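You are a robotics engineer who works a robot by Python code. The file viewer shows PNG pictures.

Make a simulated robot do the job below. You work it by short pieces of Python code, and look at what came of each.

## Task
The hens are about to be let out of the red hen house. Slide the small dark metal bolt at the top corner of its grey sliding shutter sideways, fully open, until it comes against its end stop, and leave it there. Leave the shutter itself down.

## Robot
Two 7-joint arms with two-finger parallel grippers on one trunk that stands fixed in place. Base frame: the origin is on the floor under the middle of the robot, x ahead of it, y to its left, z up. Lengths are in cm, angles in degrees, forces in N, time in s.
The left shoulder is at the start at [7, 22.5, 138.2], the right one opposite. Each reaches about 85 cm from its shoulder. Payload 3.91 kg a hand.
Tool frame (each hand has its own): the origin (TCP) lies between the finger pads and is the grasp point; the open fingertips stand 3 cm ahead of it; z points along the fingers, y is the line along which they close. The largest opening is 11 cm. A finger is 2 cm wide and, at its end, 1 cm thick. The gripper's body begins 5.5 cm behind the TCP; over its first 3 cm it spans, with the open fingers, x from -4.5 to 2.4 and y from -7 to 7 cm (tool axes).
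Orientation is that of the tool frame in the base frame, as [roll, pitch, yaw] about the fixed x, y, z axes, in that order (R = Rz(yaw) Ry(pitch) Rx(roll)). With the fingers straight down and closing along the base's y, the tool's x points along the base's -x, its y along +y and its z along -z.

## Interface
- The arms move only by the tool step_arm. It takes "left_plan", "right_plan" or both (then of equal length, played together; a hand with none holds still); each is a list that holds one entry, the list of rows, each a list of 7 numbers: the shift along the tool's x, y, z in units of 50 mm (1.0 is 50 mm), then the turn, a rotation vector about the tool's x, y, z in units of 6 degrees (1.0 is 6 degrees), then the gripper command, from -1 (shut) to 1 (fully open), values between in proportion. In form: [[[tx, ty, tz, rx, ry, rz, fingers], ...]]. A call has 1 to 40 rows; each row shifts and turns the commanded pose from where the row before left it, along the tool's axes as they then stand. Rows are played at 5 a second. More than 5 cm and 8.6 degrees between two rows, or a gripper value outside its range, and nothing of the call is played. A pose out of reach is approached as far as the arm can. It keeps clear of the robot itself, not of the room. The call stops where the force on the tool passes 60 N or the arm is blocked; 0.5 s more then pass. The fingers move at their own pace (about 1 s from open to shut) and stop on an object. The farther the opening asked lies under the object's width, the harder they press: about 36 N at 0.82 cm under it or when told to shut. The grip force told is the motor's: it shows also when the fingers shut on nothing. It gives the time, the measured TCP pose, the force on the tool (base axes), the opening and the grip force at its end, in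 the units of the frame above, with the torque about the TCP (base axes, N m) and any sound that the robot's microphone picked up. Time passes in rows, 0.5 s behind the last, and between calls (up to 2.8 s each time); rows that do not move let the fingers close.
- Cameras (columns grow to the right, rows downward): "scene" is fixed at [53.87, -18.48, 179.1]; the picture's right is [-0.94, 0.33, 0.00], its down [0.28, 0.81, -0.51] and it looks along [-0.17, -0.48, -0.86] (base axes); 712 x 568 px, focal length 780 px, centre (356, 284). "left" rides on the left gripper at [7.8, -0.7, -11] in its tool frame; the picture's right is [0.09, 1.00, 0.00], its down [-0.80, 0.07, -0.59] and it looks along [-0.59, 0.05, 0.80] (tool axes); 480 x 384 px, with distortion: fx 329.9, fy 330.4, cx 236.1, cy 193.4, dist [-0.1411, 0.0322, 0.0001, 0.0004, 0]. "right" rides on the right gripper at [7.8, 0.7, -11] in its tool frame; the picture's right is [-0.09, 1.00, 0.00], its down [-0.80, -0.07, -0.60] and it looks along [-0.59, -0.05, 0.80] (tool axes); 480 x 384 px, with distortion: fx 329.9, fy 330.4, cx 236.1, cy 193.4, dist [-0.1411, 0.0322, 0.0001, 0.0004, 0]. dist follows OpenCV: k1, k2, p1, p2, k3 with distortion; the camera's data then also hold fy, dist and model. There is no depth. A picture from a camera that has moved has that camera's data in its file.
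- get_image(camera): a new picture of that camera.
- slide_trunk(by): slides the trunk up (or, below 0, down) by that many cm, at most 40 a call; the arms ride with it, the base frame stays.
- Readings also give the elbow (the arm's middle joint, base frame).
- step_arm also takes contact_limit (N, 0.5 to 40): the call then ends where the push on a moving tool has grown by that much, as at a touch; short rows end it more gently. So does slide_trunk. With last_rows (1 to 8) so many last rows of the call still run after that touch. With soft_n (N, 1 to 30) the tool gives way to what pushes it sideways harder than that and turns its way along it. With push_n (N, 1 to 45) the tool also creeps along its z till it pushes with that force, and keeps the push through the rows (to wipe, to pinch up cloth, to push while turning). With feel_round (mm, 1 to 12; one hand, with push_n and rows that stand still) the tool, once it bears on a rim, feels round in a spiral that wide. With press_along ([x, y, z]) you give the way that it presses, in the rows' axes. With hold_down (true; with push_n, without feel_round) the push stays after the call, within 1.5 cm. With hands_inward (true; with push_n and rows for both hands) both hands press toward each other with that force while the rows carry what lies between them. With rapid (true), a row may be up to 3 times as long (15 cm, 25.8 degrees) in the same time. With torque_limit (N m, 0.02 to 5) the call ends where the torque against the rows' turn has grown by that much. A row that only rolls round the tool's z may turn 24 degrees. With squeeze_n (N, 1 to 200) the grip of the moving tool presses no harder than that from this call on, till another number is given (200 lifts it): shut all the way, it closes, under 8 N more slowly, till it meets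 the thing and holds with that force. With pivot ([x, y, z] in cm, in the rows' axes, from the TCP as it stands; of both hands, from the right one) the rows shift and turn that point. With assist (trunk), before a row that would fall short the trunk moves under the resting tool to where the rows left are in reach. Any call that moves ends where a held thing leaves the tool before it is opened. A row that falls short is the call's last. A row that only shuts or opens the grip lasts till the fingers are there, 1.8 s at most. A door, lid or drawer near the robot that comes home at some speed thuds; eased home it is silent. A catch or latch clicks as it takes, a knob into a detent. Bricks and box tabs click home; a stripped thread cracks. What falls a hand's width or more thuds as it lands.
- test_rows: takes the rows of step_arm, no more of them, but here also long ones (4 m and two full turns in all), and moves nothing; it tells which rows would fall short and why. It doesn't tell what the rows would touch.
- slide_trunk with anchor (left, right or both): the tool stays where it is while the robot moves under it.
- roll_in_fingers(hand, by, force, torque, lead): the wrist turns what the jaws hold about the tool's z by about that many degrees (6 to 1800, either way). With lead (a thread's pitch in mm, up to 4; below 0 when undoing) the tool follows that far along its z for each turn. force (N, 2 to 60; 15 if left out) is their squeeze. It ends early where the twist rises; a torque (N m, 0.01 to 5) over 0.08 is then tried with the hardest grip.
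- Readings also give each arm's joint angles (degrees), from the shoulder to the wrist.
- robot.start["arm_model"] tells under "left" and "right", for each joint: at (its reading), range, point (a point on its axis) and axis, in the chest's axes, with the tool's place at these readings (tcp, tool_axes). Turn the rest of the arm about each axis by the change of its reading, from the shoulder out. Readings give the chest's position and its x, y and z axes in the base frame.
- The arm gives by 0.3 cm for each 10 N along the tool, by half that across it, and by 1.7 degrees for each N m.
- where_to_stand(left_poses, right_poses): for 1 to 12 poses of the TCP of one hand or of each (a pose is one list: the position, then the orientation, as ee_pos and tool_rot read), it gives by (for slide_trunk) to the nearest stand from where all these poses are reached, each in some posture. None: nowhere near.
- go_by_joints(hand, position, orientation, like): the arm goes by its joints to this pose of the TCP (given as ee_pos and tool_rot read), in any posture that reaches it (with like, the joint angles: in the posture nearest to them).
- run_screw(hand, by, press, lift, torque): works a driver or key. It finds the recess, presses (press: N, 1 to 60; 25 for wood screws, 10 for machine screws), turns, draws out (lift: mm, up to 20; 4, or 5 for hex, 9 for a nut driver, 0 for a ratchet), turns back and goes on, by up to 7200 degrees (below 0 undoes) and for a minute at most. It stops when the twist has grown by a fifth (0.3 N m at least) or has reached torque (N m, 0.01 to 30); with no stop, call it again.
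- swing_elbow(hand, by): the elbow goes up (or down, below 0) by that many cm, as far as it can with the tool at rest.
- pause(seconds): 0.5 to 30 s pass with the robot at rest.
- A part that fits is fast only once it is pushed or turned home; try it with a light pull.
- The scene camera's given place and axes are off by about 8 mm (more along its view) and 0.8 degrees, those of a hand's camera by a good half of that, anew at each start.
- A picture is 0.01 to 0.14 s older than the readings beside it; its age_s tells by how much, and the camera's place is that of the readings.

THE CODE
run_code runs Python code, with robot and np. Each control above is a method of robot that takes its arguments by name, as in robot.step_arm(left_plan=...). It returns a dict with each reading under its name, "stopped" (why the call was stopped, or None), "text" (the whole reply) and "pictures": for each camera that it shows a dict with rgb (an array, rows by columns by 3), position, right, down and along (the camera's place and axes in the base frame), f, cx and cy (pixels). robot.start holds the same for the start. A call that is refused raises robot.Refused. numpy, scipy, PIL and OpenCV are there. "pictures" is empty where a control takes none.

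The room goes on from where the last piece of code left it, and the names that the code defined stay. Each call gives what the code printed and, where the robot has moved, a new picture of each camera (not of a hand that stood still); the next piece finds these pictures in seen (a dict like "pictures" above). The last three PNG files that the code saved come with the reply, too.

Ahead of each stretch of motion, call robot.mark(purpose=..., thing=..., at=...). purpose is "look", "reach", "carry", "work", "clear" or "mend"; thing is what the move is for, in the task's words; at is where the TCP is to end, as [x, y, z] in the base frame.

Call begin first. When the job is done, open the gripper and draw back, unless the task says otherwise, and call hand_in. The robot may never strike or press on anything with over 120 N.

Request:
begin()

```text
The code runs in /workdir/runs/start0.
time_s: 0.0
left_ee_pos: [44.23, -3.09, 103.32]
left_tool_rot: [179.9, -0.1, 180.0]
left_wrist_force: [-0.3, 0.2, -0.5]
left_torque: [-0.01, 0.0, -0.01]
left_width: 10.99
left_gripper_force: 0.0
left_joint angles: [16.8, -7.2, -37.8, 95.3, 12.2, -113.2, 26.9]
left_elbow: [17.06, 17.91, 110.4]
right_ee_pos: [19.27, -58.98, 109.8]
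right_tool_rot: [180.0, -0.1, -180.0]
right_wrist_force: [0.0, -0.1, -0.4]
right_torque: [-0.01, 0.02, 0.02]
right_width: 11.01
right_gripper_force: 0.1
right_joint angles: [41.5, 127.1, -74.5, 111.5, -56.1, 15.9, 83.3]
right_elbow: [-3.58, -47.62, 150.75]
trunk travel left (down, up): [-87.7, 6.3]
chest position: [0.34, -0.32, 138.15]
chest axes: [[1.0, 0.0002, -0.0021], [-0.0002, 1.0, 0.0026], [0.0021, -0.0026, 1.0]]
at 0 s; pictures: scene, right, left
```

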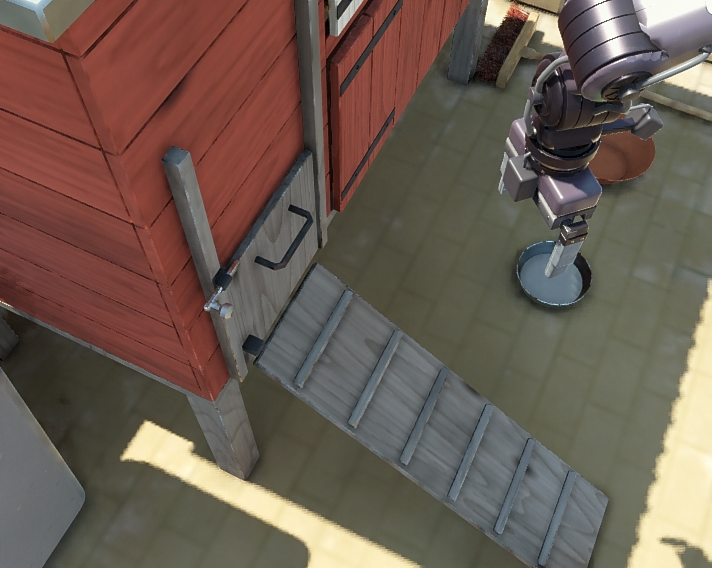

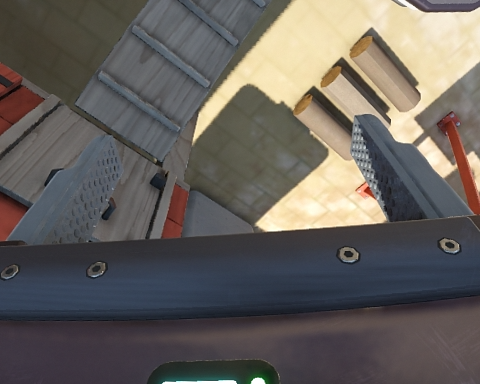

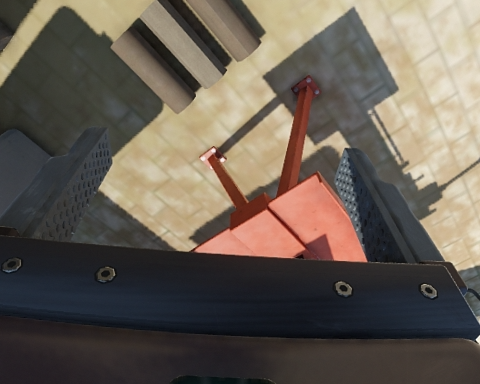

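```python
from PIL import Image
import cv2
st=robot.start
print(st.keys())
for k,p in st['pictures'].items():
    print(k,{a:b for a,b in p.items() if a!='rgb'})
print(st['arm_model'])
im=Image.fromarray(st['pictures']['scene']['rgb'])
im.crop((170,230,290,350)).resize((960,960),Image.BICUBIC).save('a.png')
im.crop((140,120,380,400)).resize((960,1120),Image.BICUBIC).save('b.png')
Image.fromarray(st['pictures']['right']['rgb']).resize((1200,960),Image.BICUBIC).save('c.png')
```

```text
dict_keys(['stopped', 'text', 'time_s', 'left_ee_pos', 'left_tool_rot', 'left_wrist_force', 'left_torque', 'left_width', 'left_gripper_force', 'left_joint angles', 'left_elbow', 'right_ee_pos', 'right_tool_rot', 'right_wrist_force', 'right_torque', 'right_width', 'right_gripper_force', 'right_joint angles', 'right_elbow', 'trunk travel left (down, up)', 'chest position', 'chest axes', 'pictures', 'arm_model'])
scene {'position': array([ 53.87, -18.48, 179.1 ]), 'right': array([-0.944 ,  0.3298,  0.    ]), 'down': array([ 0.2833,  0.8108, -0.5122]), 'along': array([-0.1689, -0.4835, -0.8589]), 'f': 780.3, 'cx': 356.0, 'cy': 284.0, 'age_s': 0.057}
right {'position': array([ 11.34, -58.29, 120.78]), 'right': array([8.690e-02, 9.962e-01, 8.000e-04]), 'down': array([ 0.8019, -0.0705,  0.5933]), 'along': array([ 0.5911, -0.0509, -0.805 ]), 'f': 329.9, 'cx': 236.1, 'cy': 193.4, 'fy': 330.4, 'dist': array([-1.411e-01,  3.220e-02,  1.000e-04,  4.000e-04,  0.000e+00]), 'model': 'radial', 'age_s': 0.047}
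left {'position': array([ 36.5 ,  -3.78, 114.39]), 'right': array([-8.750e-02,  9.962e-01, -4.000e-04]), 'down': array([0.8011, 0.0707, 0.5942]), 'along': array([ 0.592 ,  0.0518, -0.8043]), 'f': 329.9, 'cx': 236.1, 'cy': 193.4, 'fy': 330.4, 'dist': array([-1.411e-01,  3.220e-02,  1.000e-04,  4.000e-04,  0.000e+00]), 'model': 'radial', 'age_s': 0.025}
{'left': {'at': [16.79, -7.15, -37.79, 95.26, 12.2, -113.2, 26.91], 'range': [[-66.0, 170.0], [-23.0, 147.0], [-147.0, 147.0], [2.0, 144.0], [-84.0, 84.0], [-115.0, 115.0], [-172.0, 172.0]], 'point': [[6.71, 15.86, -0.01], [6.71, 22.86, -0.03], [9.3, 21.72, -8.57], [16.83, 17.84, -27.89], [37.61, 0.57, -18.6], [43.75, -2.53, -15.62], [43.77, -2.55, -21.12]], 'axis': [[0.0, -1.0, 0.0026], [0.9568, 0.0008, 0.2908], [-0.2886, 0.127, 0.949], [-0.6149, -0.7843, -0.082], [-0.3546, 0.1821, 0.9171], [-0.4523, -0.8919, 0.0022], [-0.0035, 0.0043, 1.0]], 'slides': [False, False, False, False, False, False, False], 'tcp': [43.82, -2.61, -34.62], 'tool_axes': [[-1.0, -0.0004, -0.0035], [-0.0003, 1.0, -0.0043], [0.0035, -0.0043, -1.0]]}, 'right': {'at': [41.52, 127.15, -74.49, 111.5, -56.05, 15.88, 83.3], 'range': [[-66.0, 170.0], [-23.0, 147.0], [-147.0, 147.0], [2.0, 144.0], [-84.0, 84.0], [-115.0, 115.0], [-172.0, 172.0]], 'point': [[6.7, -15.14, 0.07], [6.7, -22.14, 0.09], [3.09, -29.3, 4.17], [-3.91, -47.18, 12.9], [18.88, -56.23, -1.75], [18.67, -58.3, -8.95], [18.68, -58.32, -14.45]], 'axis': [[0.0, -1.0, 0.0026], [-0.7473, -0.0017, -0.6645], [-0.4013, -0.7959, 0.4534], [0.5785, 0.1635, 0.7991], [-0.1131, -0.9541, 0.2772], [0.9932, -0.1166, 0.0037], [0.0032, -0.0041, -1.0]], 'slides': [False, False, False, False, False, False, False], 'tcp': [18.73, -58.38, -27.95], 'tool_axes': [[-1.0, -0.0001, -0.0032], [0.0, 1.0, -0.0041], [0.0032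, -0.0041, -1.0]]}}
at 0 s; pictures: a.png, b.png, c.png
```

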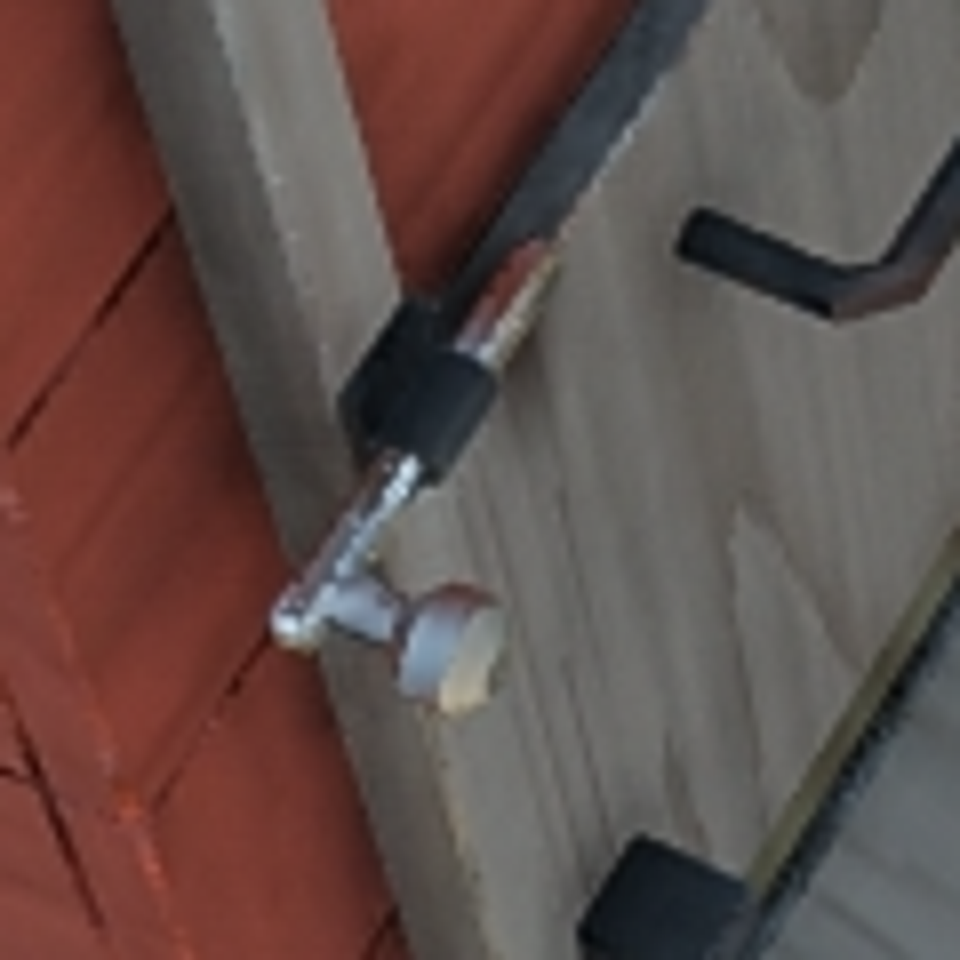

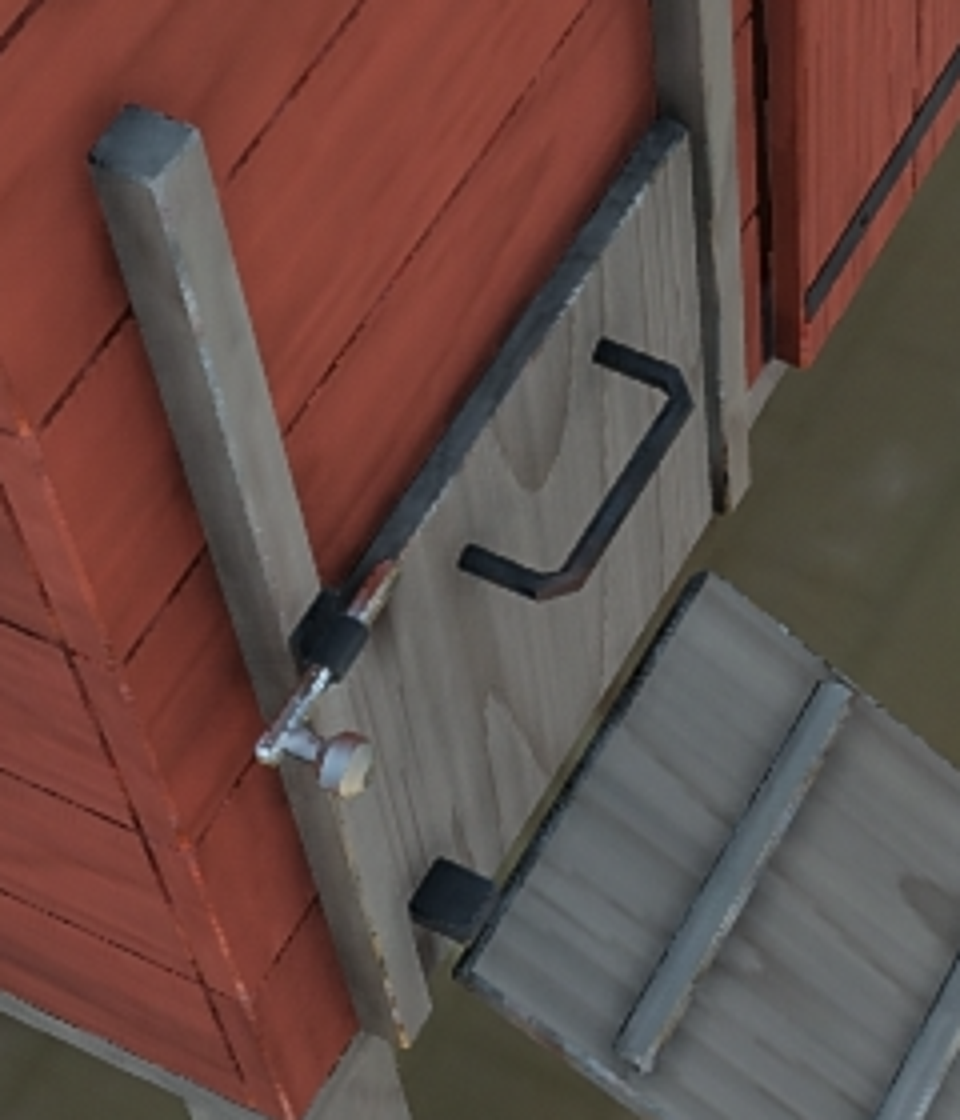

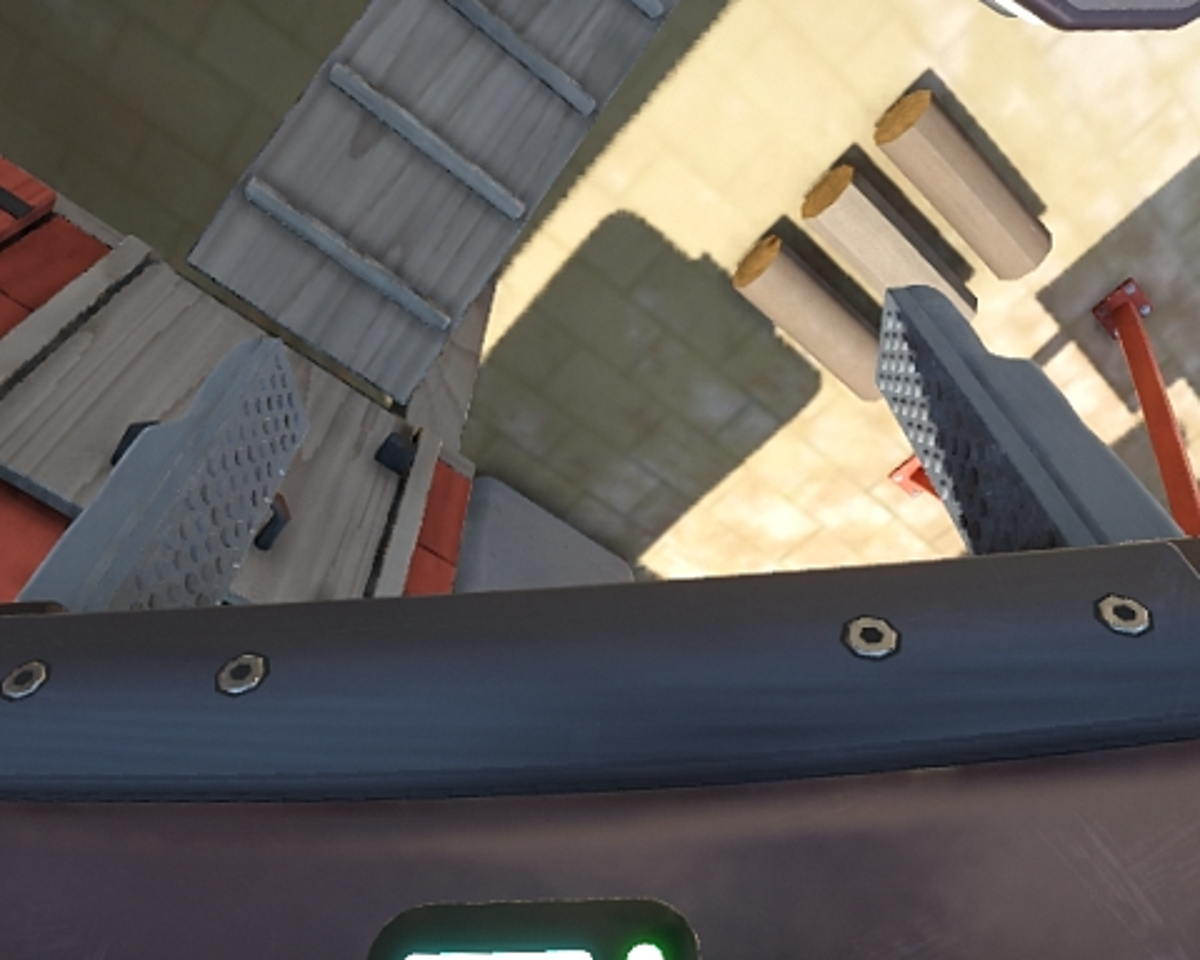

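```python
from scipy.spatial.transform import Rotation as Rot
def ray(p,u,v):
    if 'dist' in p and p.get('dist') is not None:
        K=np.array([[p['f'],0,p['cx']],[0,p['fy'],p['cy']],[0,0,1]])
        xy=cv2.undistortPointsIter(np.array([[[u,v]]],float),K,np.array(p['dist']),None,None,(3,100,1e-9))[0,0]
    else:
        xy=np.array([(u-p['cx'])/p['f'],(v-p['cy'])/p['f']])
    d=np.array(p['along'])+xy[0]*np.array(p['right'])+xy[1]*np.array(p['down'])
    return np.array(p['position'],float),d/np.linalg.norm(d)
def tri(*rs):
    A=np.zeros((3,3));b=np.zeros(3)
    for o,d in rs:
        M=np.eye(3)-np.outer(d,d);A+=M;b+=M@o
    x=np.linalg.solve(A,b)
    return x,[round(float(np.linalg.norm(np.cross(x-o,d))),2) for o,d in rs]
def proj(p,X):
    d=np.array(X,float)-p['position']
    x,y,z=d@p['right'],d@p['down'],d@p['along']
    x/=z;y/=z
    if 'dist' in p:
        k1,k2,p1,p2,k3=p['dist'];r2=x*x+y*y
        s=1+k1*r2+k2*r2*r2
        x,y=x*s+2*p1*x*y+p2*(r2+2*x*x),y*s+p1*(r2+2*y*y)+2*p2*x*y
        return np.array([p['cx']+p['f']*x,p['cy']+p['fy']*y])
    return np.array([p['cx']+p['f']*x,p['cy']+p['f']*y])
S0=st['pictures']['scene'];R0=st['pictures']['right'];L0=st['pictures']['left']
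np.set_printoptions(precision=2,suppress=True)
pairs={'rampfar':((316.3,263),(188,262)),'rampnear':((255,362),(402,403)),
'c1far':((348.5,291.5),(253,187)),'c1near':((299,385),(445,322)),
'c2far':((396.5,332),(338,72)),'c2near':((353,426),(520,212)),
'block':((140+455/4,120+890/4),(396,452)),
'railfarbottom':((140+735/4,120+507/4),(150,252)),
'handle near root':((140+467/4,120+558/4),(263,542)),
}
for k,(a,b) in pairs.items():
    print(k,*tri(ray(S0,*a),ray(R0,b[0]/2.5,b[1]/2.5)))
```

```text
rampfar [ 34.42 -97.19  51.23] [0.24, 0.24]
rampnear [ 51.2  -80.68  51.16] [0.35, 0.35]
c1far [ 29.74 -91.22  46.85] [0.52, 0.52]
c1near [ 44.77 -75.63  47.18] [0.26, 0.26]
c2far [ 22.1  -83.41  38.94] [0.62, 0.62]
c2near [ 37.07 -67.73  39.39] [0.25, 0.25]
block [ 50.62 -79.36  60.88] [0.46, 0.46]
railfarbottom [ 32.29 -99.    53.49] [0.12, 0.12]
handle near root [ 46.86 -85.11  76.79] [0.2, 0.2]
at 0 s; pictures: none, as the robot has not moved
```

```python
def onz(p,uv,z):
    o,d=ray(p,*uv);return o+d*(z-o[2])/d[2]
def onplane(p,uv,n,c):
    o,d=ray(p,*uv);return o+d*(c-o@n)/(d@n)
B=lambda x,y:(140+x/4,120+y/4)
A=lambda x,y:(170+x/8,230+y/8)
for nm,a,b in [('shutter top front',B(690,135),B(405,555)),('shutter top back',B(660,118),B(345,580)),('plank',B(585,0),B(287,432)),('plank2',B(365,0),B(42,425)),('handle',B(688,400),B(572,585)),('bolt',A(540,250),A(290,630)),('ramp',(316.3,263),(255,362)),('side bottom',(0,303),(212,400))]:
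    P=onz(S0,a,80);Q=onz(S0,b,80);d=Q-P
    print(nm,np.degrees(np.arctan2(d[1],d[0])))
th=np.radians(45)
t=np.array([np.cos(th),np.sin(th),0]);n=np.array([-np.sin(th),np.cos(th),0])
for c in (-93.5,-92,-91,-90,-88):
    print(c)
    for nm,uv in [('shutter top',B(405,555)),('tip',A(540,250)),('rodend',A(290,630)),('stem',A(325,590)),('knob',A(455,650)),('guide',A(450,410)),('railtop',B(152,182)),('railtop2',B(198,130)),('railbot',B(405,1045))]:
        P=onplane(S0,uv,n,c);print('   ',nm,P,round(P@t,2))
```

```text
shutter top front 44.349608310719205
shutter top back 44.54827814157141
plank 45.45487640119525
plank2 44.68125841709067
handle 44.946841215267305
bolt 45.22025263209561
ramp 44.304830707471886
side bottom 135.67552980075095
-93.5
    shutter top [ 49.34 -82.89  81.92] -23.72
    tip [ 50.   -82.23  82.55] -22.78
    rodend [ 56.22 -76.01  82.47] -14.0
    stem [ 55.44 -76.79  82.16] -15.09
    knob [ 53.54 -78.69  75.54] -17.78
    guide [ 52.4  -79.82  81.95] -19.39
    railtop [ 54.17 -78.06 110.85] -16.89
    railtop2 [ 52.52 -79.71 110.6 ] -19.22
    railbot [ 54.59 -77.64  52.43] -16.3
-92
    shutter top [ 49.5  -80.61  85.36] -21.99
    tip [ 50.14 -79.97  85.97] -21.09
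    rodend [ 56.13 -73.97  85.9 ] -12.62
    stem [ 55.39 -74.72  85.6 ] -13.67
    knob [ 53.55 -76.56  79.21] -16.27
    guide [ 52.46 -77.65  85.39] -17.82
    railtop [ 54.16 -75.95 113.27] -15.41
    railtop2 [ 52.57 -77.54 113.02] -17.66
    railbot [ 54.56 -75.54  56.91] -14.84
-91
    shutter top [ 49.61 -79.08  87.65] -20.84
    tip [ 50.23 -78.46  88.25] -19.96
    rodend [ 56.08 -72.62  88.18] -11.69
    stem [ 55.35 -73.34  87.89] -12.72
    knob [ 53.56 -75.13  81.66] -15.26
    guide [ 52.49 -76.2   87.69] -16.77
    railtop [ 54.15 -74.54 114.88] -14.42
    railtop2 [ 52.6  -76.09 114.64] -16.61
    railbot [ 54.55 -74.15  59.91] -13.86
-90
    shutter top [ 49.72 -77.56  89.95] -19.69
    tip [ 50.32 -76.96  90.53] -18.83
    rodend [ 56.02 -71.26  90.46] -10.77
    stem [ 55.31 -71.97  90.18] -11.78
    knob [ 53.57 -73.71  84.1 ] -14.24
    guide [ 52.53 -74.75  89.98] -15.72
    railtop [ 54.14 -73.14 116.49] -13.43
    railtop2 [ 52.63 -74.65 116.26] -15.57
    railbot [ 54.53 -72.75  62.9 ] -12.88
-88
    shutter top [ 49.93 -74.52  94.54] -17.39
    tip [ 50.51 -73.95  95.09] -16.57
    rodend [ 55.91 -68.54  95.03] -8.93
    stem [ 55.24 -69.21  94.76] -9.88
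    knob [ 53.58 -70.87  88.99] -12.22
    guide [ 52.59 -71.86  94.57] -13.62
    railtop [ 54.13 -70.32 119.71] -11.45
    railtop2 [ 52.7  -71.75 119.49] -13.48
    railbot [ 54.49 -69.96  68.88] -10.93
at 0 s; pictures: none, as the robot has not moved
```

```python
print(tri(ray(L0,305,87),ray(R0,447,123)), tri(ray(L0,213,156),ray(R0,365,190)))
for uv in [(319,172),(270,207),(232,228),(355,255)]:
    print([onz(L0,uv,z) for z in (50,70,80)])
Image.fromarray(L0['rgb']).resize((1200,960),Image.BICUBIC).save('c.png')
up=np.array([0,0,1.])
def Rtool(pitch,flip=False):
    p=np.radians(pitch)
    z=-n*np.cos(p)-up*np.sin(p)
    y=-t if flip else t
    x=np.cross(y,z)
    return np.column_stack([x,y,z])
def rpy(R): return Rot.from_matrix(R).as_euler('xyz',degrees=True)
def Rof(r): return Rot.from_euler('xyz',r,degrees=True).as_matrix()
K=np.array([53.6,-71.9,87.2])
def rows_path(P0,Ra,poses,grips):
    rows=[];P=np.array(P0,float);R=Ra
    for (Q,S),g in zip(poses,grips):
        d=R.T@(Q-P)/5
        r=Rot.from_matrix(R.T@S).as_rotvec(degrees=True)/6
        rows.append([*map(float,d),*map(float,r),float(g)])
        P=np.array(Q);R=S
    return rows
def line(P0,Ra,P1,Rb,N,ease=True):
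    rv=Rot.from_matrix(Ra.T@Rb).as_rotvec()
    out=[]
    for i in range(1,N+1):
        s=i/N
        if ease: s=0.5*s+0.5*(0.5-0.5*np.cos(np.pi*s))
        out.append((np.array(P0)+s*(np.array(P1)-np.array(P0)),Ra@Rot.from_rotvec(rv*s).as_matrix()))
    return out
P0=np.array(st['right_ee_pos']);Ra=Rof(st['right_tool_rot'])
for pitch in (0,20,35):
  for flip in (False,True):
    R=Rtool(pitch,flip);z=R[:,2]
    G=K-1.5*z
    poses=[[*map(float,p),*map(float,rpy(R))] for p in (G-10*z,G,G+5*t,G+5*t-10*z)]
    print(pitch,flip,robot.where_to_stand(right_poses=poses)['text'])
    rows=rows_path(P0,Ra,line(P0,Ra,G-10*z,R,28),[0]*28)
    print('    ',robot.test_rows(right_plan=[rows])['text'])
```

```text
(array([71.13, 23.56,  1.46]), [0.38, 0.38]) (array([102.19,  -7.16,   1.47]), [0.02, 0.02])
[array([76.01, 19.12, 50.  ]), array([63.74, 12.  , 70.  ]), array([57.6 ,  8.45, 80.  ])]
[array([87.36,  9.2 , 50.  ]), array([71.57,  5.17, 70.  ]), array([63.67,  3.15, 80.  ])]
[array([95.26,  0.28, 50.  ]), array([77.01, -0.98, 70.  ]), array([67.88, -1.61, 80.  ])]
[array([102.9 ,  36.54,  50.  ]), array([82.27, 24.02, 70.  ]), array([71.96, 17.75, 80.  ])]
solution.py:74: UserWarning: Gimbal lock detected. Setting third angle to zero since it is not possible to uniquely determine all angles.
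0 False by: -30.0
     every row is in reach
0 True by: -30.0
     every row is in reach
20 False by: -30.0
     every row is in reach
20 True by: -30.0
     every row is in reach
35 False by: -30.0
     every row is in reach
35 True by: -30.0
     every row is in reach
at 0 s; pictures: scene, c.png
```

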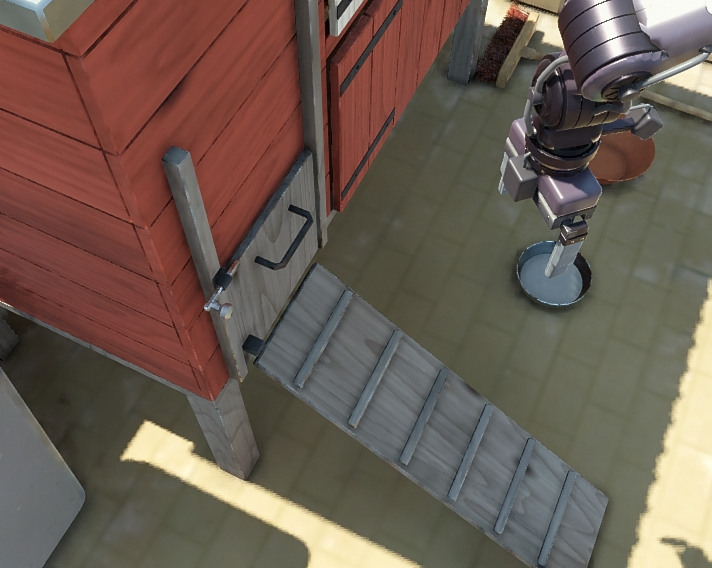

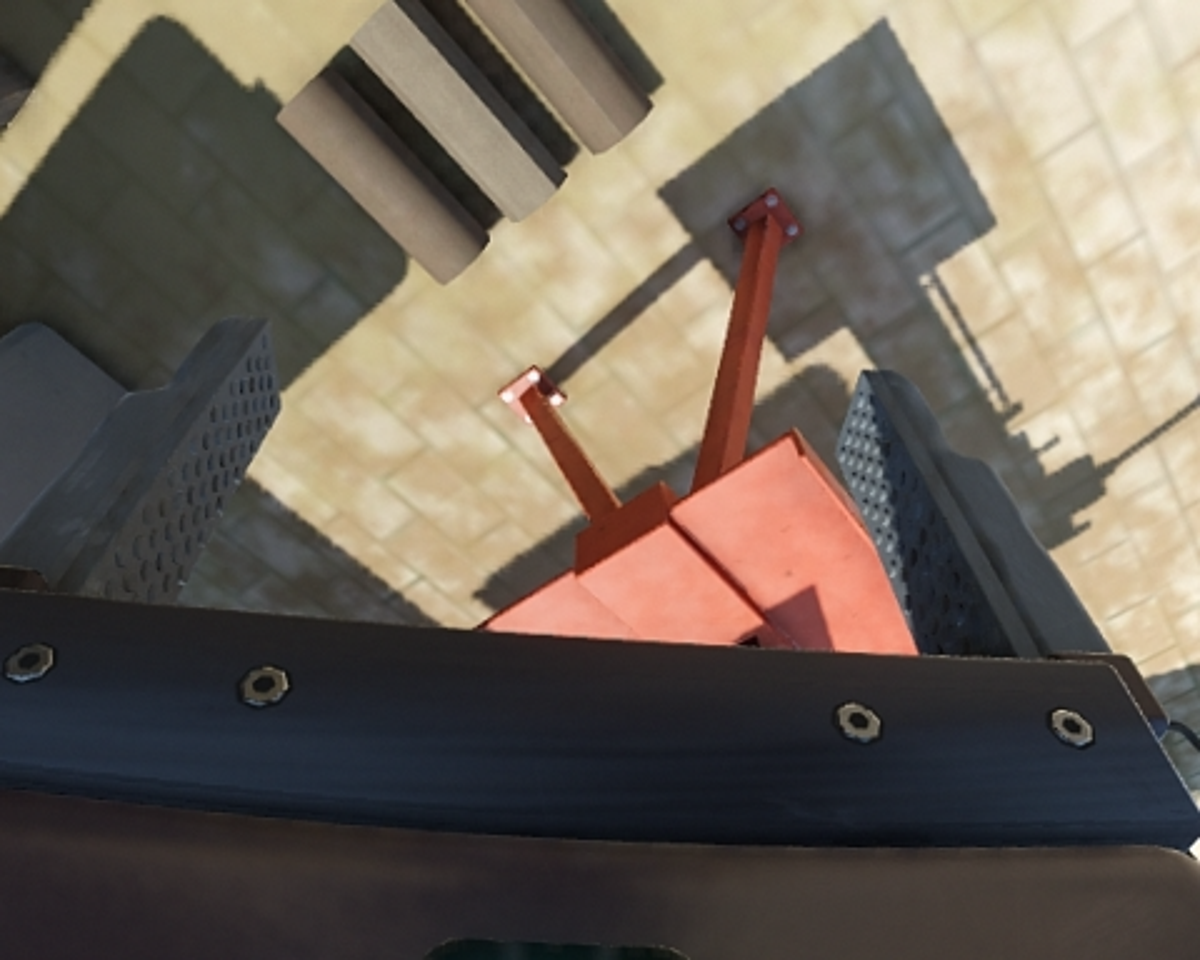

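```python
for pitch in (10,20,35):
    R=Rtool(pitch);z=R[:,2]
    G=K-1.5*z
    poses=line(P0,Ra,G-10*z,R,20)+line(G-10*z,R,G,R,4)+line(G,R,G+5*t,R,2)
    rows=rows_path(P0,Ra,poses,[0]*len(poses))
    print(pitch,robot.test_rows(right_plan=[rows])['text'])
M=st['arm_model']['right']
def fk(q,chest):
    T=np.eye(4);pts=[]
    for i in range(7):
        a=np.array(M['axis'][i]);a/=np.linalg.norm(a);p=np.array(M['point'][i])
        pts.append((T@np.r_[p,1])[:3]+chest)
        Ri=Rot.from_rotvec(a*np.radians(q[i]-M['at'][i])).as_matrix()
        Ti=np.eye(4);Ti[:3,:3]=Ri;Ti[:3,3]=p-Ri@p
        T=T@Ti
    return (T@np.r_[M['tcp'],1])[:3]+chest,T[:3,:3]@np.array(M['tool_axes']).T,pts
from scipy.optimize import least_squares
lo,hi=np.array(M['range']).T
def ik(P,R,q0,chest):
    def f(q):
        p,r,_=fk(q,chest)
        return np.r_[p-P,Rot.from_matrix(R.T@r).as_rotvec()*30,0.003*(q-q0)]
    s=least_squares(f,np.clip(q0,lo+.1,hi-.1),bounds=(lo,hi))
    return s.x,np.linalg.norm(s.fun[:6])
for dz in (0,-15,-22,-30):
  for pitch in (10,25):
    chest=np.array(st['chest position'])+[0,0,dz]
    R=Rtool(pitch);z=R[:,2];G=K-1.5*z
    q=np.array(M['at'])
    for P,S in line(P0+[0,0,dz],Ra,G-10*z,R,12)+line(G-10*z,R,G,R,3):
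        q,e=ik(P,S,q,chest)
    print(dz,pitch,q,round(e,2),fk(q,chest)[2][3])
```

```text
10 right hand would fall short: row 24 (row 24: the arm is stretched; short by 1.4 cm and 0.0 degrees; the last pose is in reach with the trunk moved by -10.0 cm; with assist the robot looks for a place from which the rows are in reach)
20 every row is in reach
35 every row is in reach
0 10 [  37.05   34.53 -139.42    7.      6.81  -36.68  172.  ] 1.2 [ 21.21 -38.44 117.08]
0 25 [  39.38   47.68 -101.67   25.38   15.05  -20.87  130.62] 0.0 [ 20.5  -43.36 121.34]
-15 10 [  52.65   71.21 -108.23   62.62   30.73  -39.74  113.78] 0.0 [ 15.79 -50.26 115.88]
-15 25 [ 53.65  78.38 -95.29  69.97   6.31 -31.51 115.66] 0.0 [ 13.39 -51.45 118.44]
-22 10 [  59.53   81.77 -104.55   75.81   26.23  -39.6   106.47] 0.0 [ 12.15 -51.88 112.75]
-22 25 [ 56.49  86.69 -87.53  79.62  -2.24 -32.71 112.53] 0.0 [ 10.2  -52.29 114.34]
-30 10 [ 63.35  91.3  -95.23  86.33  16.42 -39.32 101.85] 0.0 [  8.14 -52.49 107.57]
-30 25 [ 56.97  93.2  -75.33  86.35 -14.59 -33.05 111.89] 0.0 [  7.54 -52.51 108.6 ]
at 0 s; pictures: scene
```

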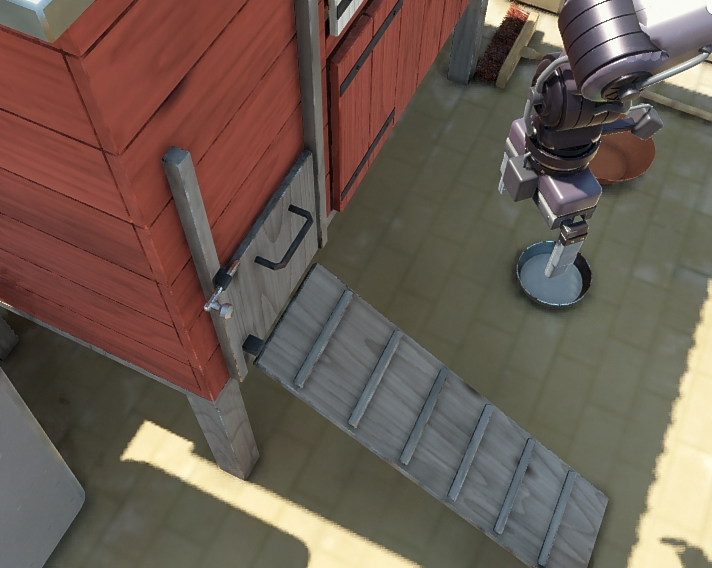

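```python
RG=Rtool(20);zG=RG[:,2]
PRE=K-10.5*zG
robot.mark(purpose="reach",thing="knob of the small metal bolt",at=[float(v) for v in PRE])
r=robot.slide_trunk(by=-15)
print(r['text'])
def pose(r): return np.array(r['right_ee_pos']),Rof(r['right_tool_rot'])
P,R=pose(r)
N=16
g_open=4.6/5.5-1
rows=rows_path(P,R,line(P,R,PRE,RG,N),np.linspace(1,g_open,N))
tt=robot.test_rows(right_plan=[rows])['text'];print(tt)
if r['stopped'] is None and 'every row' in tt:
    r=robot.step_arm(right_plan=[rows]);print(r['text'])
```

```text
time_s: 2.4
left_ee_pos: [44.22, -3.14, 88.35]
left_tool_rot: [179.9, -0.2, 180.0]
left_wrist_force: [0.4, -0.1, -0.3]
left_torque: [-0.02, 0.04, 0.0]
left_width: 10.99
left_gripper_force: 0.1
left_joint angles: [16.9, -7.2, -37.9, 95.2, 12.2, -113.4, 26.9]
left_elbow: [17.33, 17.47, 95.06]
right_ee_pos: [19.11, -58.79, 94.85]
right_tool_rot: [180.0, -0.1, -180.0]
right_wrist_force: [1.1, -0.1, -0.2]
right_torque: [0.03, 0.01, 0.0]
right_width: 11.01
right_gripper_force: 0.1
right_joint angles: [41.6, 127.2, -74.4, 111.5, -56.2, 15.9, 83.3]
right_elbow: [-3.66, -47.54, 136.24]
trunk travel left (down, up): [-72.7, 21.3]
chest position: [0.17, -0.24, 123.2]
chest axes: [[1.0, 0.0, -0.0019], [0.0, 1.0, 0.0025], [0.0019, -0.0025, 1.0]]
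every row is in reach
time_s: 6.7
left_ee_pos: [44.14, -3.12, 88.27]
left_tool_rot: [179.9, -0.2, 180.0]
left_wrist_force: [-0.3, 1.1, -0.2]
left_torque: [0.0, 0.03, -0.01]
left_width: 10.99
left_gripper_force: 0.2
left_joint angles: [16.8, -7.1, -37.9, 95.4, 12.3, -113.3, 27.0]
left_elbow: [16.96, 17.78, 95.29]
right_ee_pos: [46.67, -65.13, 90.9]
right_tool_rot: [180.0, 69.8, 135.1]
right_wrist_force: [0.2, 0.6, 0.6]
right_torque: [0.02, -0.01, 0.05]
right_width: 4.6
right_gripper_force: 0.1
right_joint angles: [53.0, 91.4, -100.8, 95.2, 22.0, -45.0, 106.6]
right_elbow: [7.5, -52.85, 122.0]
right joints allow a turn about the tool's z of: [60.0, -270.0]
trunk travel left (down, up): [-72.7, 21.3]
chest position: [0.31, -0.34, 123.23]
chest axes: [[1.0, 0.0, -0.0028], [0.0, 1.0, 0.0026], [0.0028, -0.0026, 1.0]]
at 7 s; pictures: scene, right, left
```

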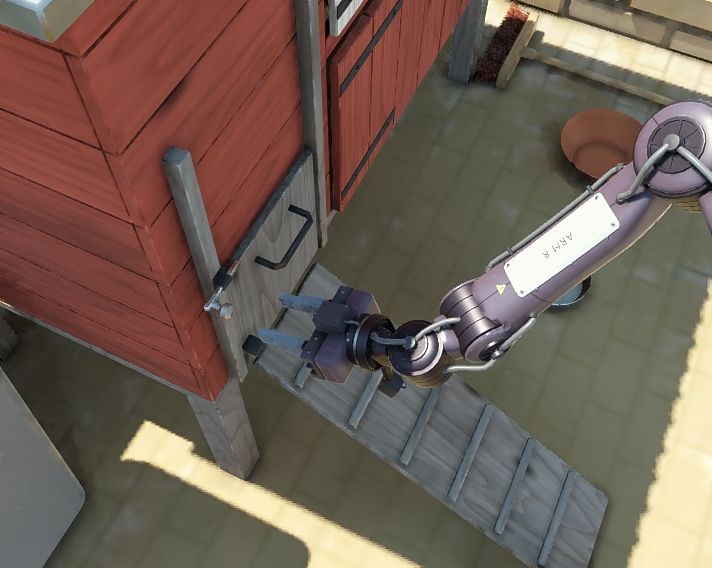

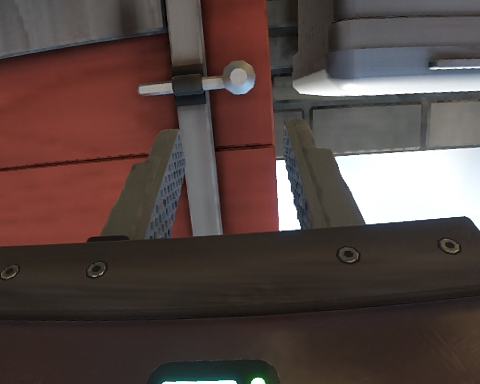

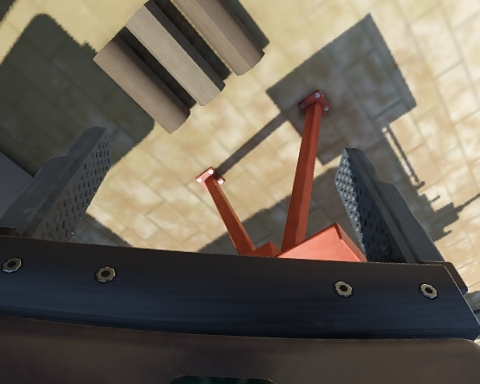

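```python
S1=seen['scene'];R1=seen['right']
print({a:b for a,b in R1.items() if a!='rgb'})
Image.fromarray(R1['rgb']).crop((120,10,280,130)).resize((1280,960),Image.BICUBIC).save('a.png')
Image.fromarray(S1['rgb']).crop((190,245,340,365)).resize((1200,960),Image.BICUBIC).save('b.png')
P,R=pose(r)
for sy in (-1,1):
  for sx in (-1,1):
    X=P+R@np.array([sx*1.0,sy*2.3,3]);X2=P+R@np.array([sx*1.0,sy*3.3,3])
    print(sx,sy,(proj(S1,X)-[190,245])*8,(proj(S1,X2)-[190,245])*8,proj(R1,X))
```

```text
{'position': array([ 37.93, -55.41,  87.52]), 'right': array([0.72, 0.68, 0.08]), 'down': array([-0.25,  0.15,  0.96]), 'along': array([ 0.64, -0.71,  0.28]), 'f': 329.9, 'cx': 236.1, 'cy': 193.4, 'fy': 330.4, 'dist': array([-0.14,  0.03,  0.  ,  0.  ,  0.  ]), 'model': 'radial', 'age_s': 0.039}
-1 -1 [684.97 460.21] [714.41 412.07] [191.82 169.66]
1 -1 [731.88 532.05] [760.7  484.27] [184.93 133.95]
-1 1 [546.01 687.4 ] [515.01 738.08] [283.12 162.8 ]
1 1 [595.93 757.46] [565.61 807.73] [282.76 126.03]
at 7 s; pictures: a.png, b.png
```

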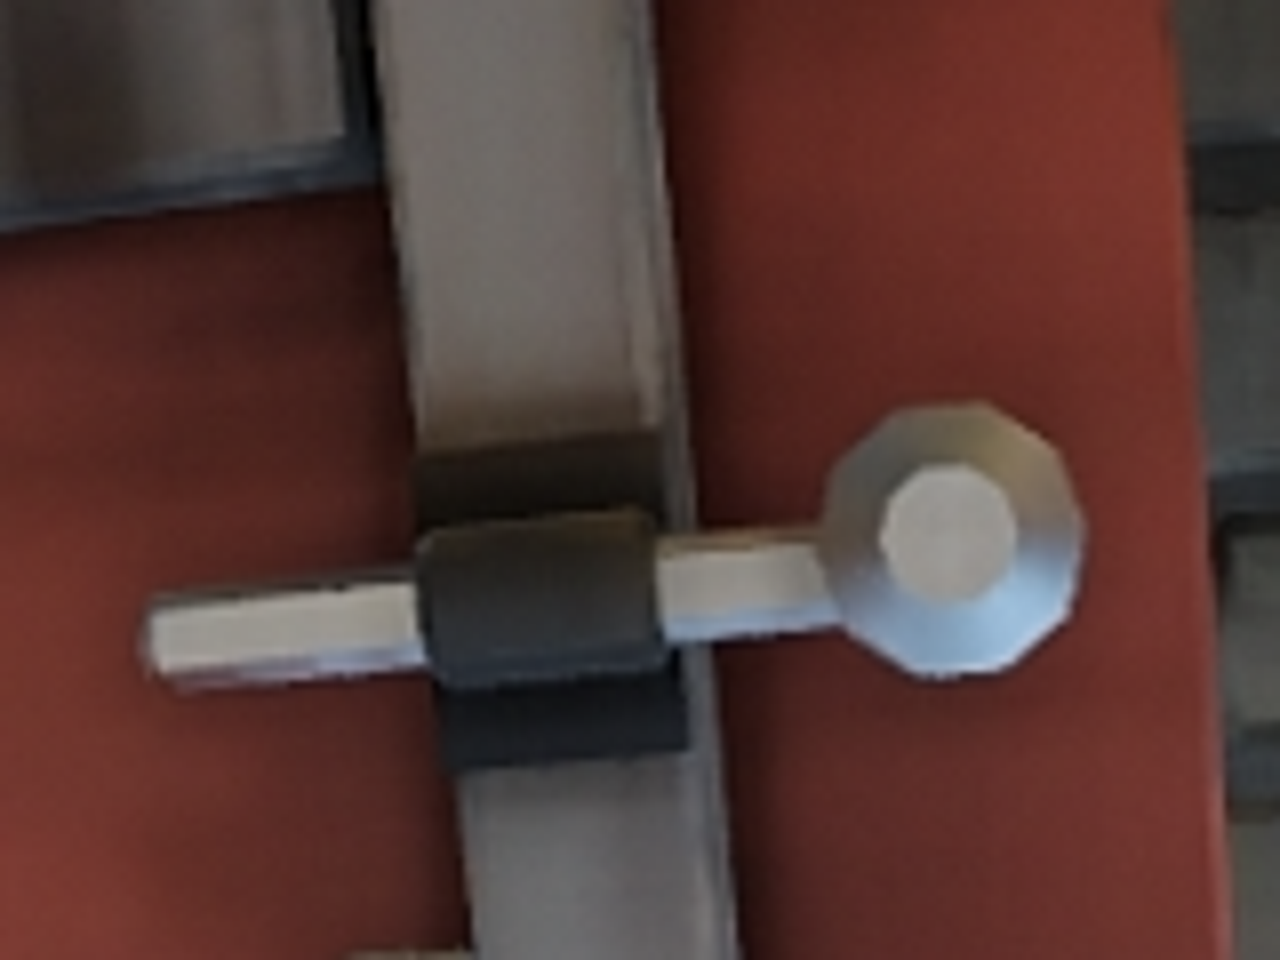

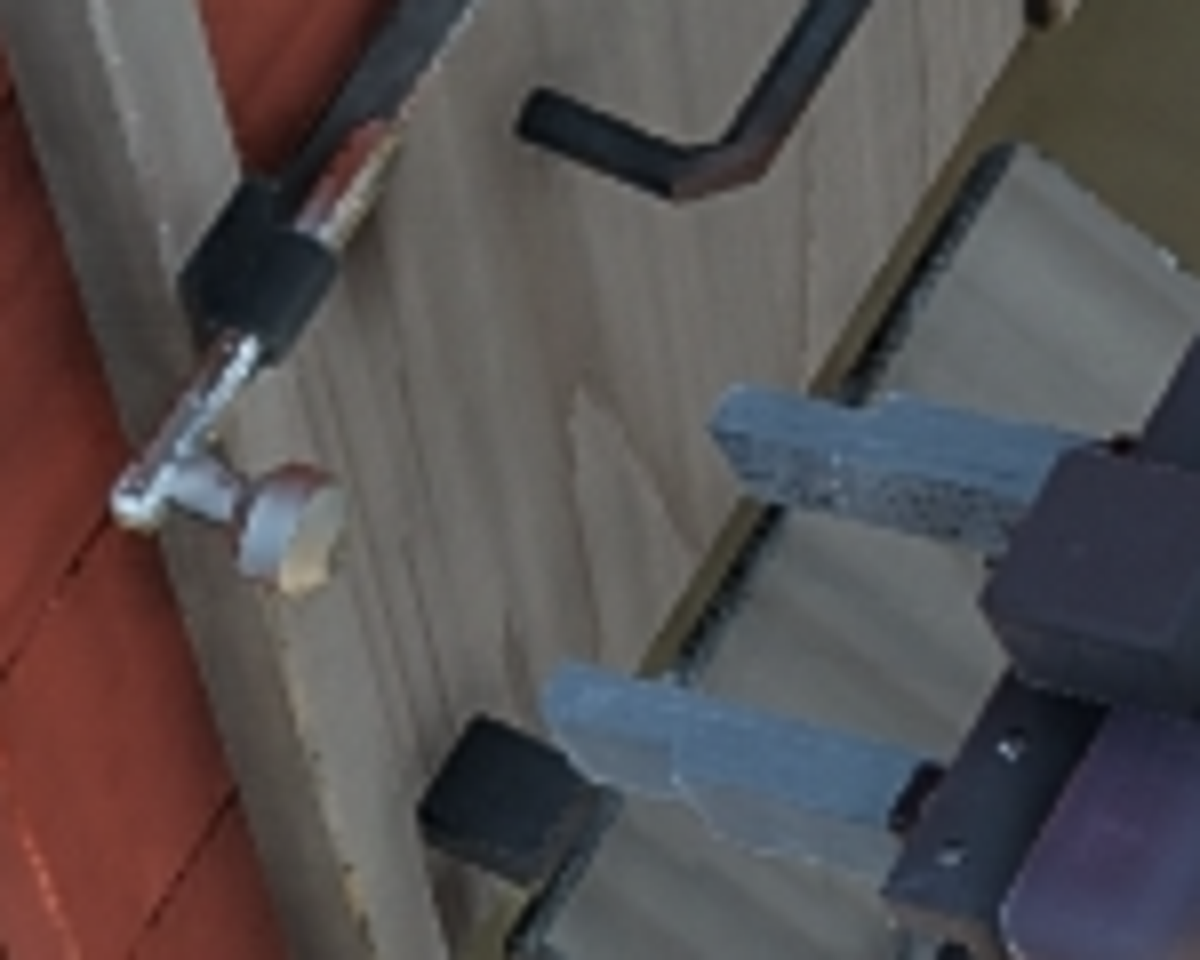

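```python
Sb=lambda x,y,c=1:(190+(x-22*c)/8,245+(y+30*c)/8)
Ha=lambda x,y,c=0:(120+x/8+2*c,10+y/8+3*c)
for c in (0,1):
  for nm,a,b in [('knob face',(322,540),(948,533)),('knob mid',(290,527),(953,540)),('tip',(385,128),(145,642)),('guide out',(238,345),(668,592)),('guide in',(315,237),(425,617))]:
    X,e=tri(ray(S1,*Sb(*a)),ray(R1,*Ha(*b,c)))
    print(c,nm,X,e,'t',round(X@t,2),'n',round(X@n,2),'tool',R.T@(X-P))
for nm,a in [('stem root',(165,470)),('knob back',(250,505)),('rod end',(128,520))]:
    X=onz(S1,Sb(*a),86.3);print(nm,X,X@t,X@n)
Image.fromarray(R1['rgb']).crop((140,50,340,250)).resize((1000,1000),Image.BICUBIC).save('a.png')
```

```text
0 knob face [ 53.7  -71.75  86.11] [0.02, 0.02] t -12.76 n -88.7 tool [ 1.16  0.28 10.71]
0 knob mid [ 54.15 -72.15  86.13] [0.02, 0.02] t -12.73 n -89.31 tool [ 0.93  0.3  11.27]
0 tip [ 50.48 -79.48  86.13] [0.12, 0.12] t -20.5 n -91.89 tool [ 0.05 -7.47 13.68]
0 guide out [ 54.07 -75.93  86.2 ] [0.04, 0.04] t -15.46 n -91.93 tool [-0.03 -2.43 13.7 ]
0 guide in [ 52.32 -77.55  86.23] [0.02, 0.02] t -17.84 n -91.83 tool [-0.02 -4.81 13.59]
1 knob face [ 53.71 -71.61  86.33] [0.04, 0.04] t -12.66 n -88.62 tool [ 0.99  0.38 10.55]
1 knob mid [ 54.16 -72.01  86.35] [0.04, 0.04] t -12.63 n -89.22 tool [ 0.76  0.41 11.11]
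1 tip [ 50.51 -79.3   86.38] [0.1, 0.1] t -20.36 n -91.78 tool [-0.15 -7.33 13.5 ]
1 guide out [ 54.08 -75.76  86.44] [0.02, 0.02] t -15.33 n -91.82 tool [-0.22 -2.3  13.51]
1 guide in [ 52.33 -77.38  86.47] [0.03, 0.03] t -17.71 n -91.72 tool [-0.22 -4.68 13.41]
stem root [ 55.87 -73.85  86.3 ] -12.715565600724899 -91.72604413566162
knob back [ 54.67 -72.71  86.3 ] -12.758742844229152 -90.07449844182982
rod end [ 56.69 -73.11  86.3 ] -11.612717583239053 -91.78495810079919
at 7 s; pictures: a.png
```

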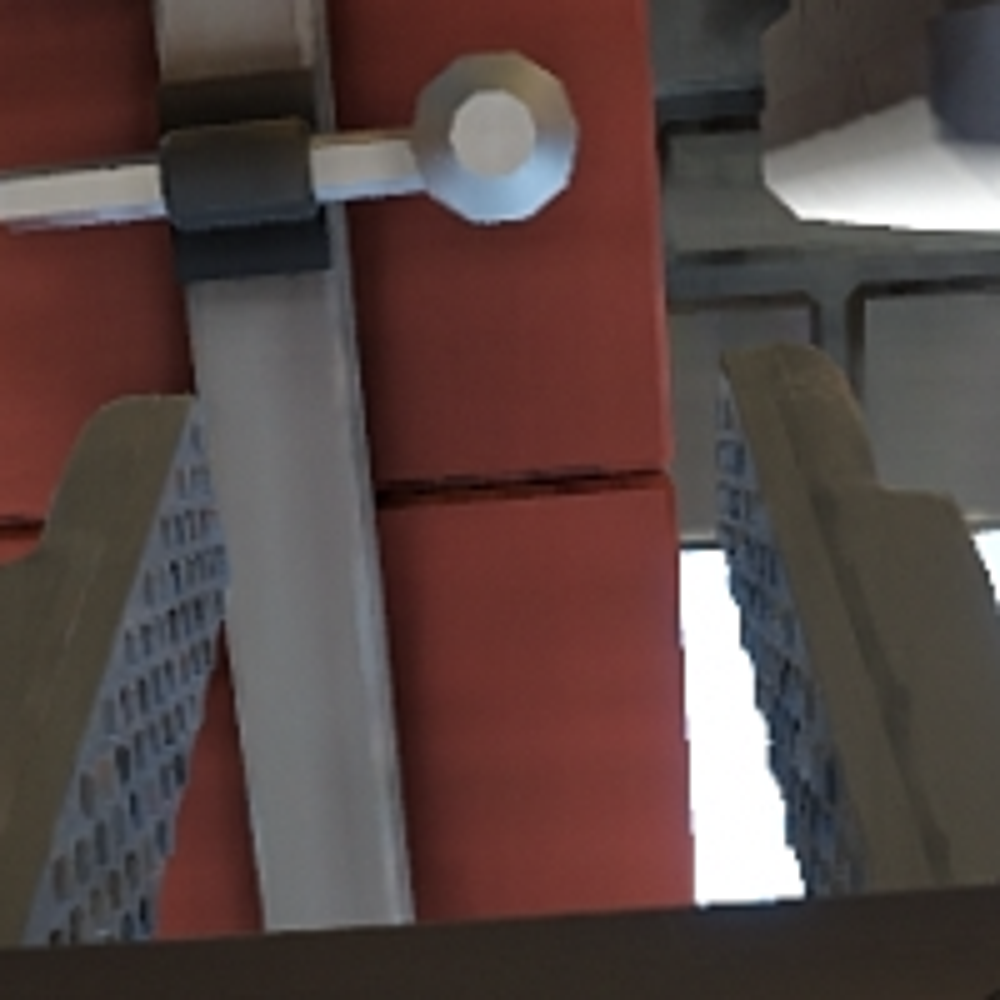

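```python
K=-12.68*t-89.35*n+86.25*up
G=K-1.8*zG
robot.mark(purpose="reach",thing="knob of the small metal bolt",at=[float(v) for v in G])
P,R=pose(r)
N=10
gw=lambda w:w/5.5-1
rows=rows_path(P,R,line(P,R,G,RG,N,ease=False),[gw(w) for w in (4.2,3.8,3.8,3.8,3.8,3.8,3.8,3.8,3.8,3.8)])
r=robot.step_arm(right_plan=[rows],contact_limit=6);print(r['text']);print(G)
Image.fromarray(r['pictures']['right']['rgb']).crop((90,30,340,230)).resize((1250,1000),Image.BICUBIC).save('a.png')
Image.fromarray(r['pictures']['scene']['rgb']).crop((170,245,320,365)).resize((1200,960),Image.BICUBIC).save('b.png')
```

```text
time_s: 11.0
left_ee_pos: [44.15, -3.14, 88.26]
left_tool_rot: [179.9, -0.2, 180.0]
left_wrist_force: [0.0, 0.2, 0.5]
left_torque: [0.05, 0.03, 0.02]
left_width: 10.99
left_gripper_force: 0.1
left_joint angles: [16.7, -7.0, -38.0, 95.5, 12.3, -113.3, 27.0]
left_elbow: [16.88, 17.71, 95.24]
right_ee_pos: [53.1, -70.87, 86.8]
right_tool_rot: [179.4, 69.9, 134.6]
right_wrist_force: [-0.1, 0.7, -0.6]
right_torque: [0.02, -0.01, 0.01]
right_width: 3.81
right_gripper_force: 0.0
right_joint angles: [52.0, 76.0, -98.2, 68.3, 15.7, -34.6, 114.2]
right_elbow: [14.01, -51.1, 117.32]
right joints allow a turn about the tool's z of: [60.0, -300.0]
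trunk travel left (down, up): [-72.7, 21.3]
chest position: [0.36, -0.36, 123.23]
chest axes: [[1.0, 0.0, -0.0033], [0.0, 1.0, 0.0028], [0.0033, -0.0028, 1.0]]
[ 53.02 -70.95  86.87]
Traceback (most recent call last):
  File "code9", line 10, in <module>
    Image.fromarray(r['pictures']['right']['rgb']).crop((90,30,340,230)).resize((1250,1000),Image.BICUBIC).save('a.png')
                    ~~~~~~~~~~~~~^^^^^^^^^
KeyError: 'right'
at 11 s; pictures: scene, right
```

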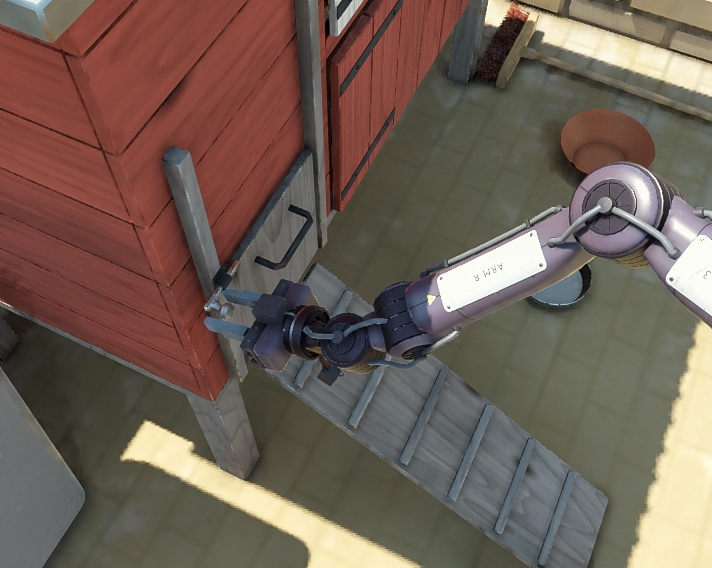

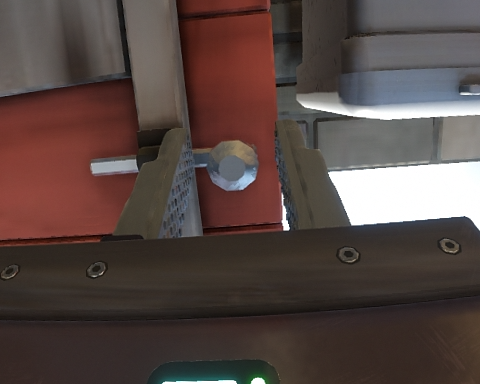

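```python
S2=seen['scene'];R2=seen['right']
Image.fromarray(R2['rgb']).crop((80,60,330,260)).resize((1250,1000),Image.BICUBIC).save('a.png')
Image.fromarray(S2['rgb']).crop((170,245,320,365)).resize((1200,960),Image.BICUBIC).save('b.png')
P,R=pose(r)
for nm,a,b in [('knob',(232.5,165.5),Ha(953,540)),('tip',(91,167),Ha(145,642))]:
    X,e=tri(ray(R2,*a),ray(R1,*b));print(nm,X,e,X@t,X@n,R.T@(X-P))
print(proj(R2,K))
```

```text
knob [ 53.71 -71.7   86.16] [0.02, 0.02] -12.722069657409321 -88.67289511997727 [ 0.25 -0.16  1.17]
tip [ 50.1  -79.06  86.16] [0.05, 0.05] -20.477439833246912 -91.3360570189199 [-0.68 -7.92  3.64]
[234.61 164.34]
at 11 s; pictures: a.png, b.png
```

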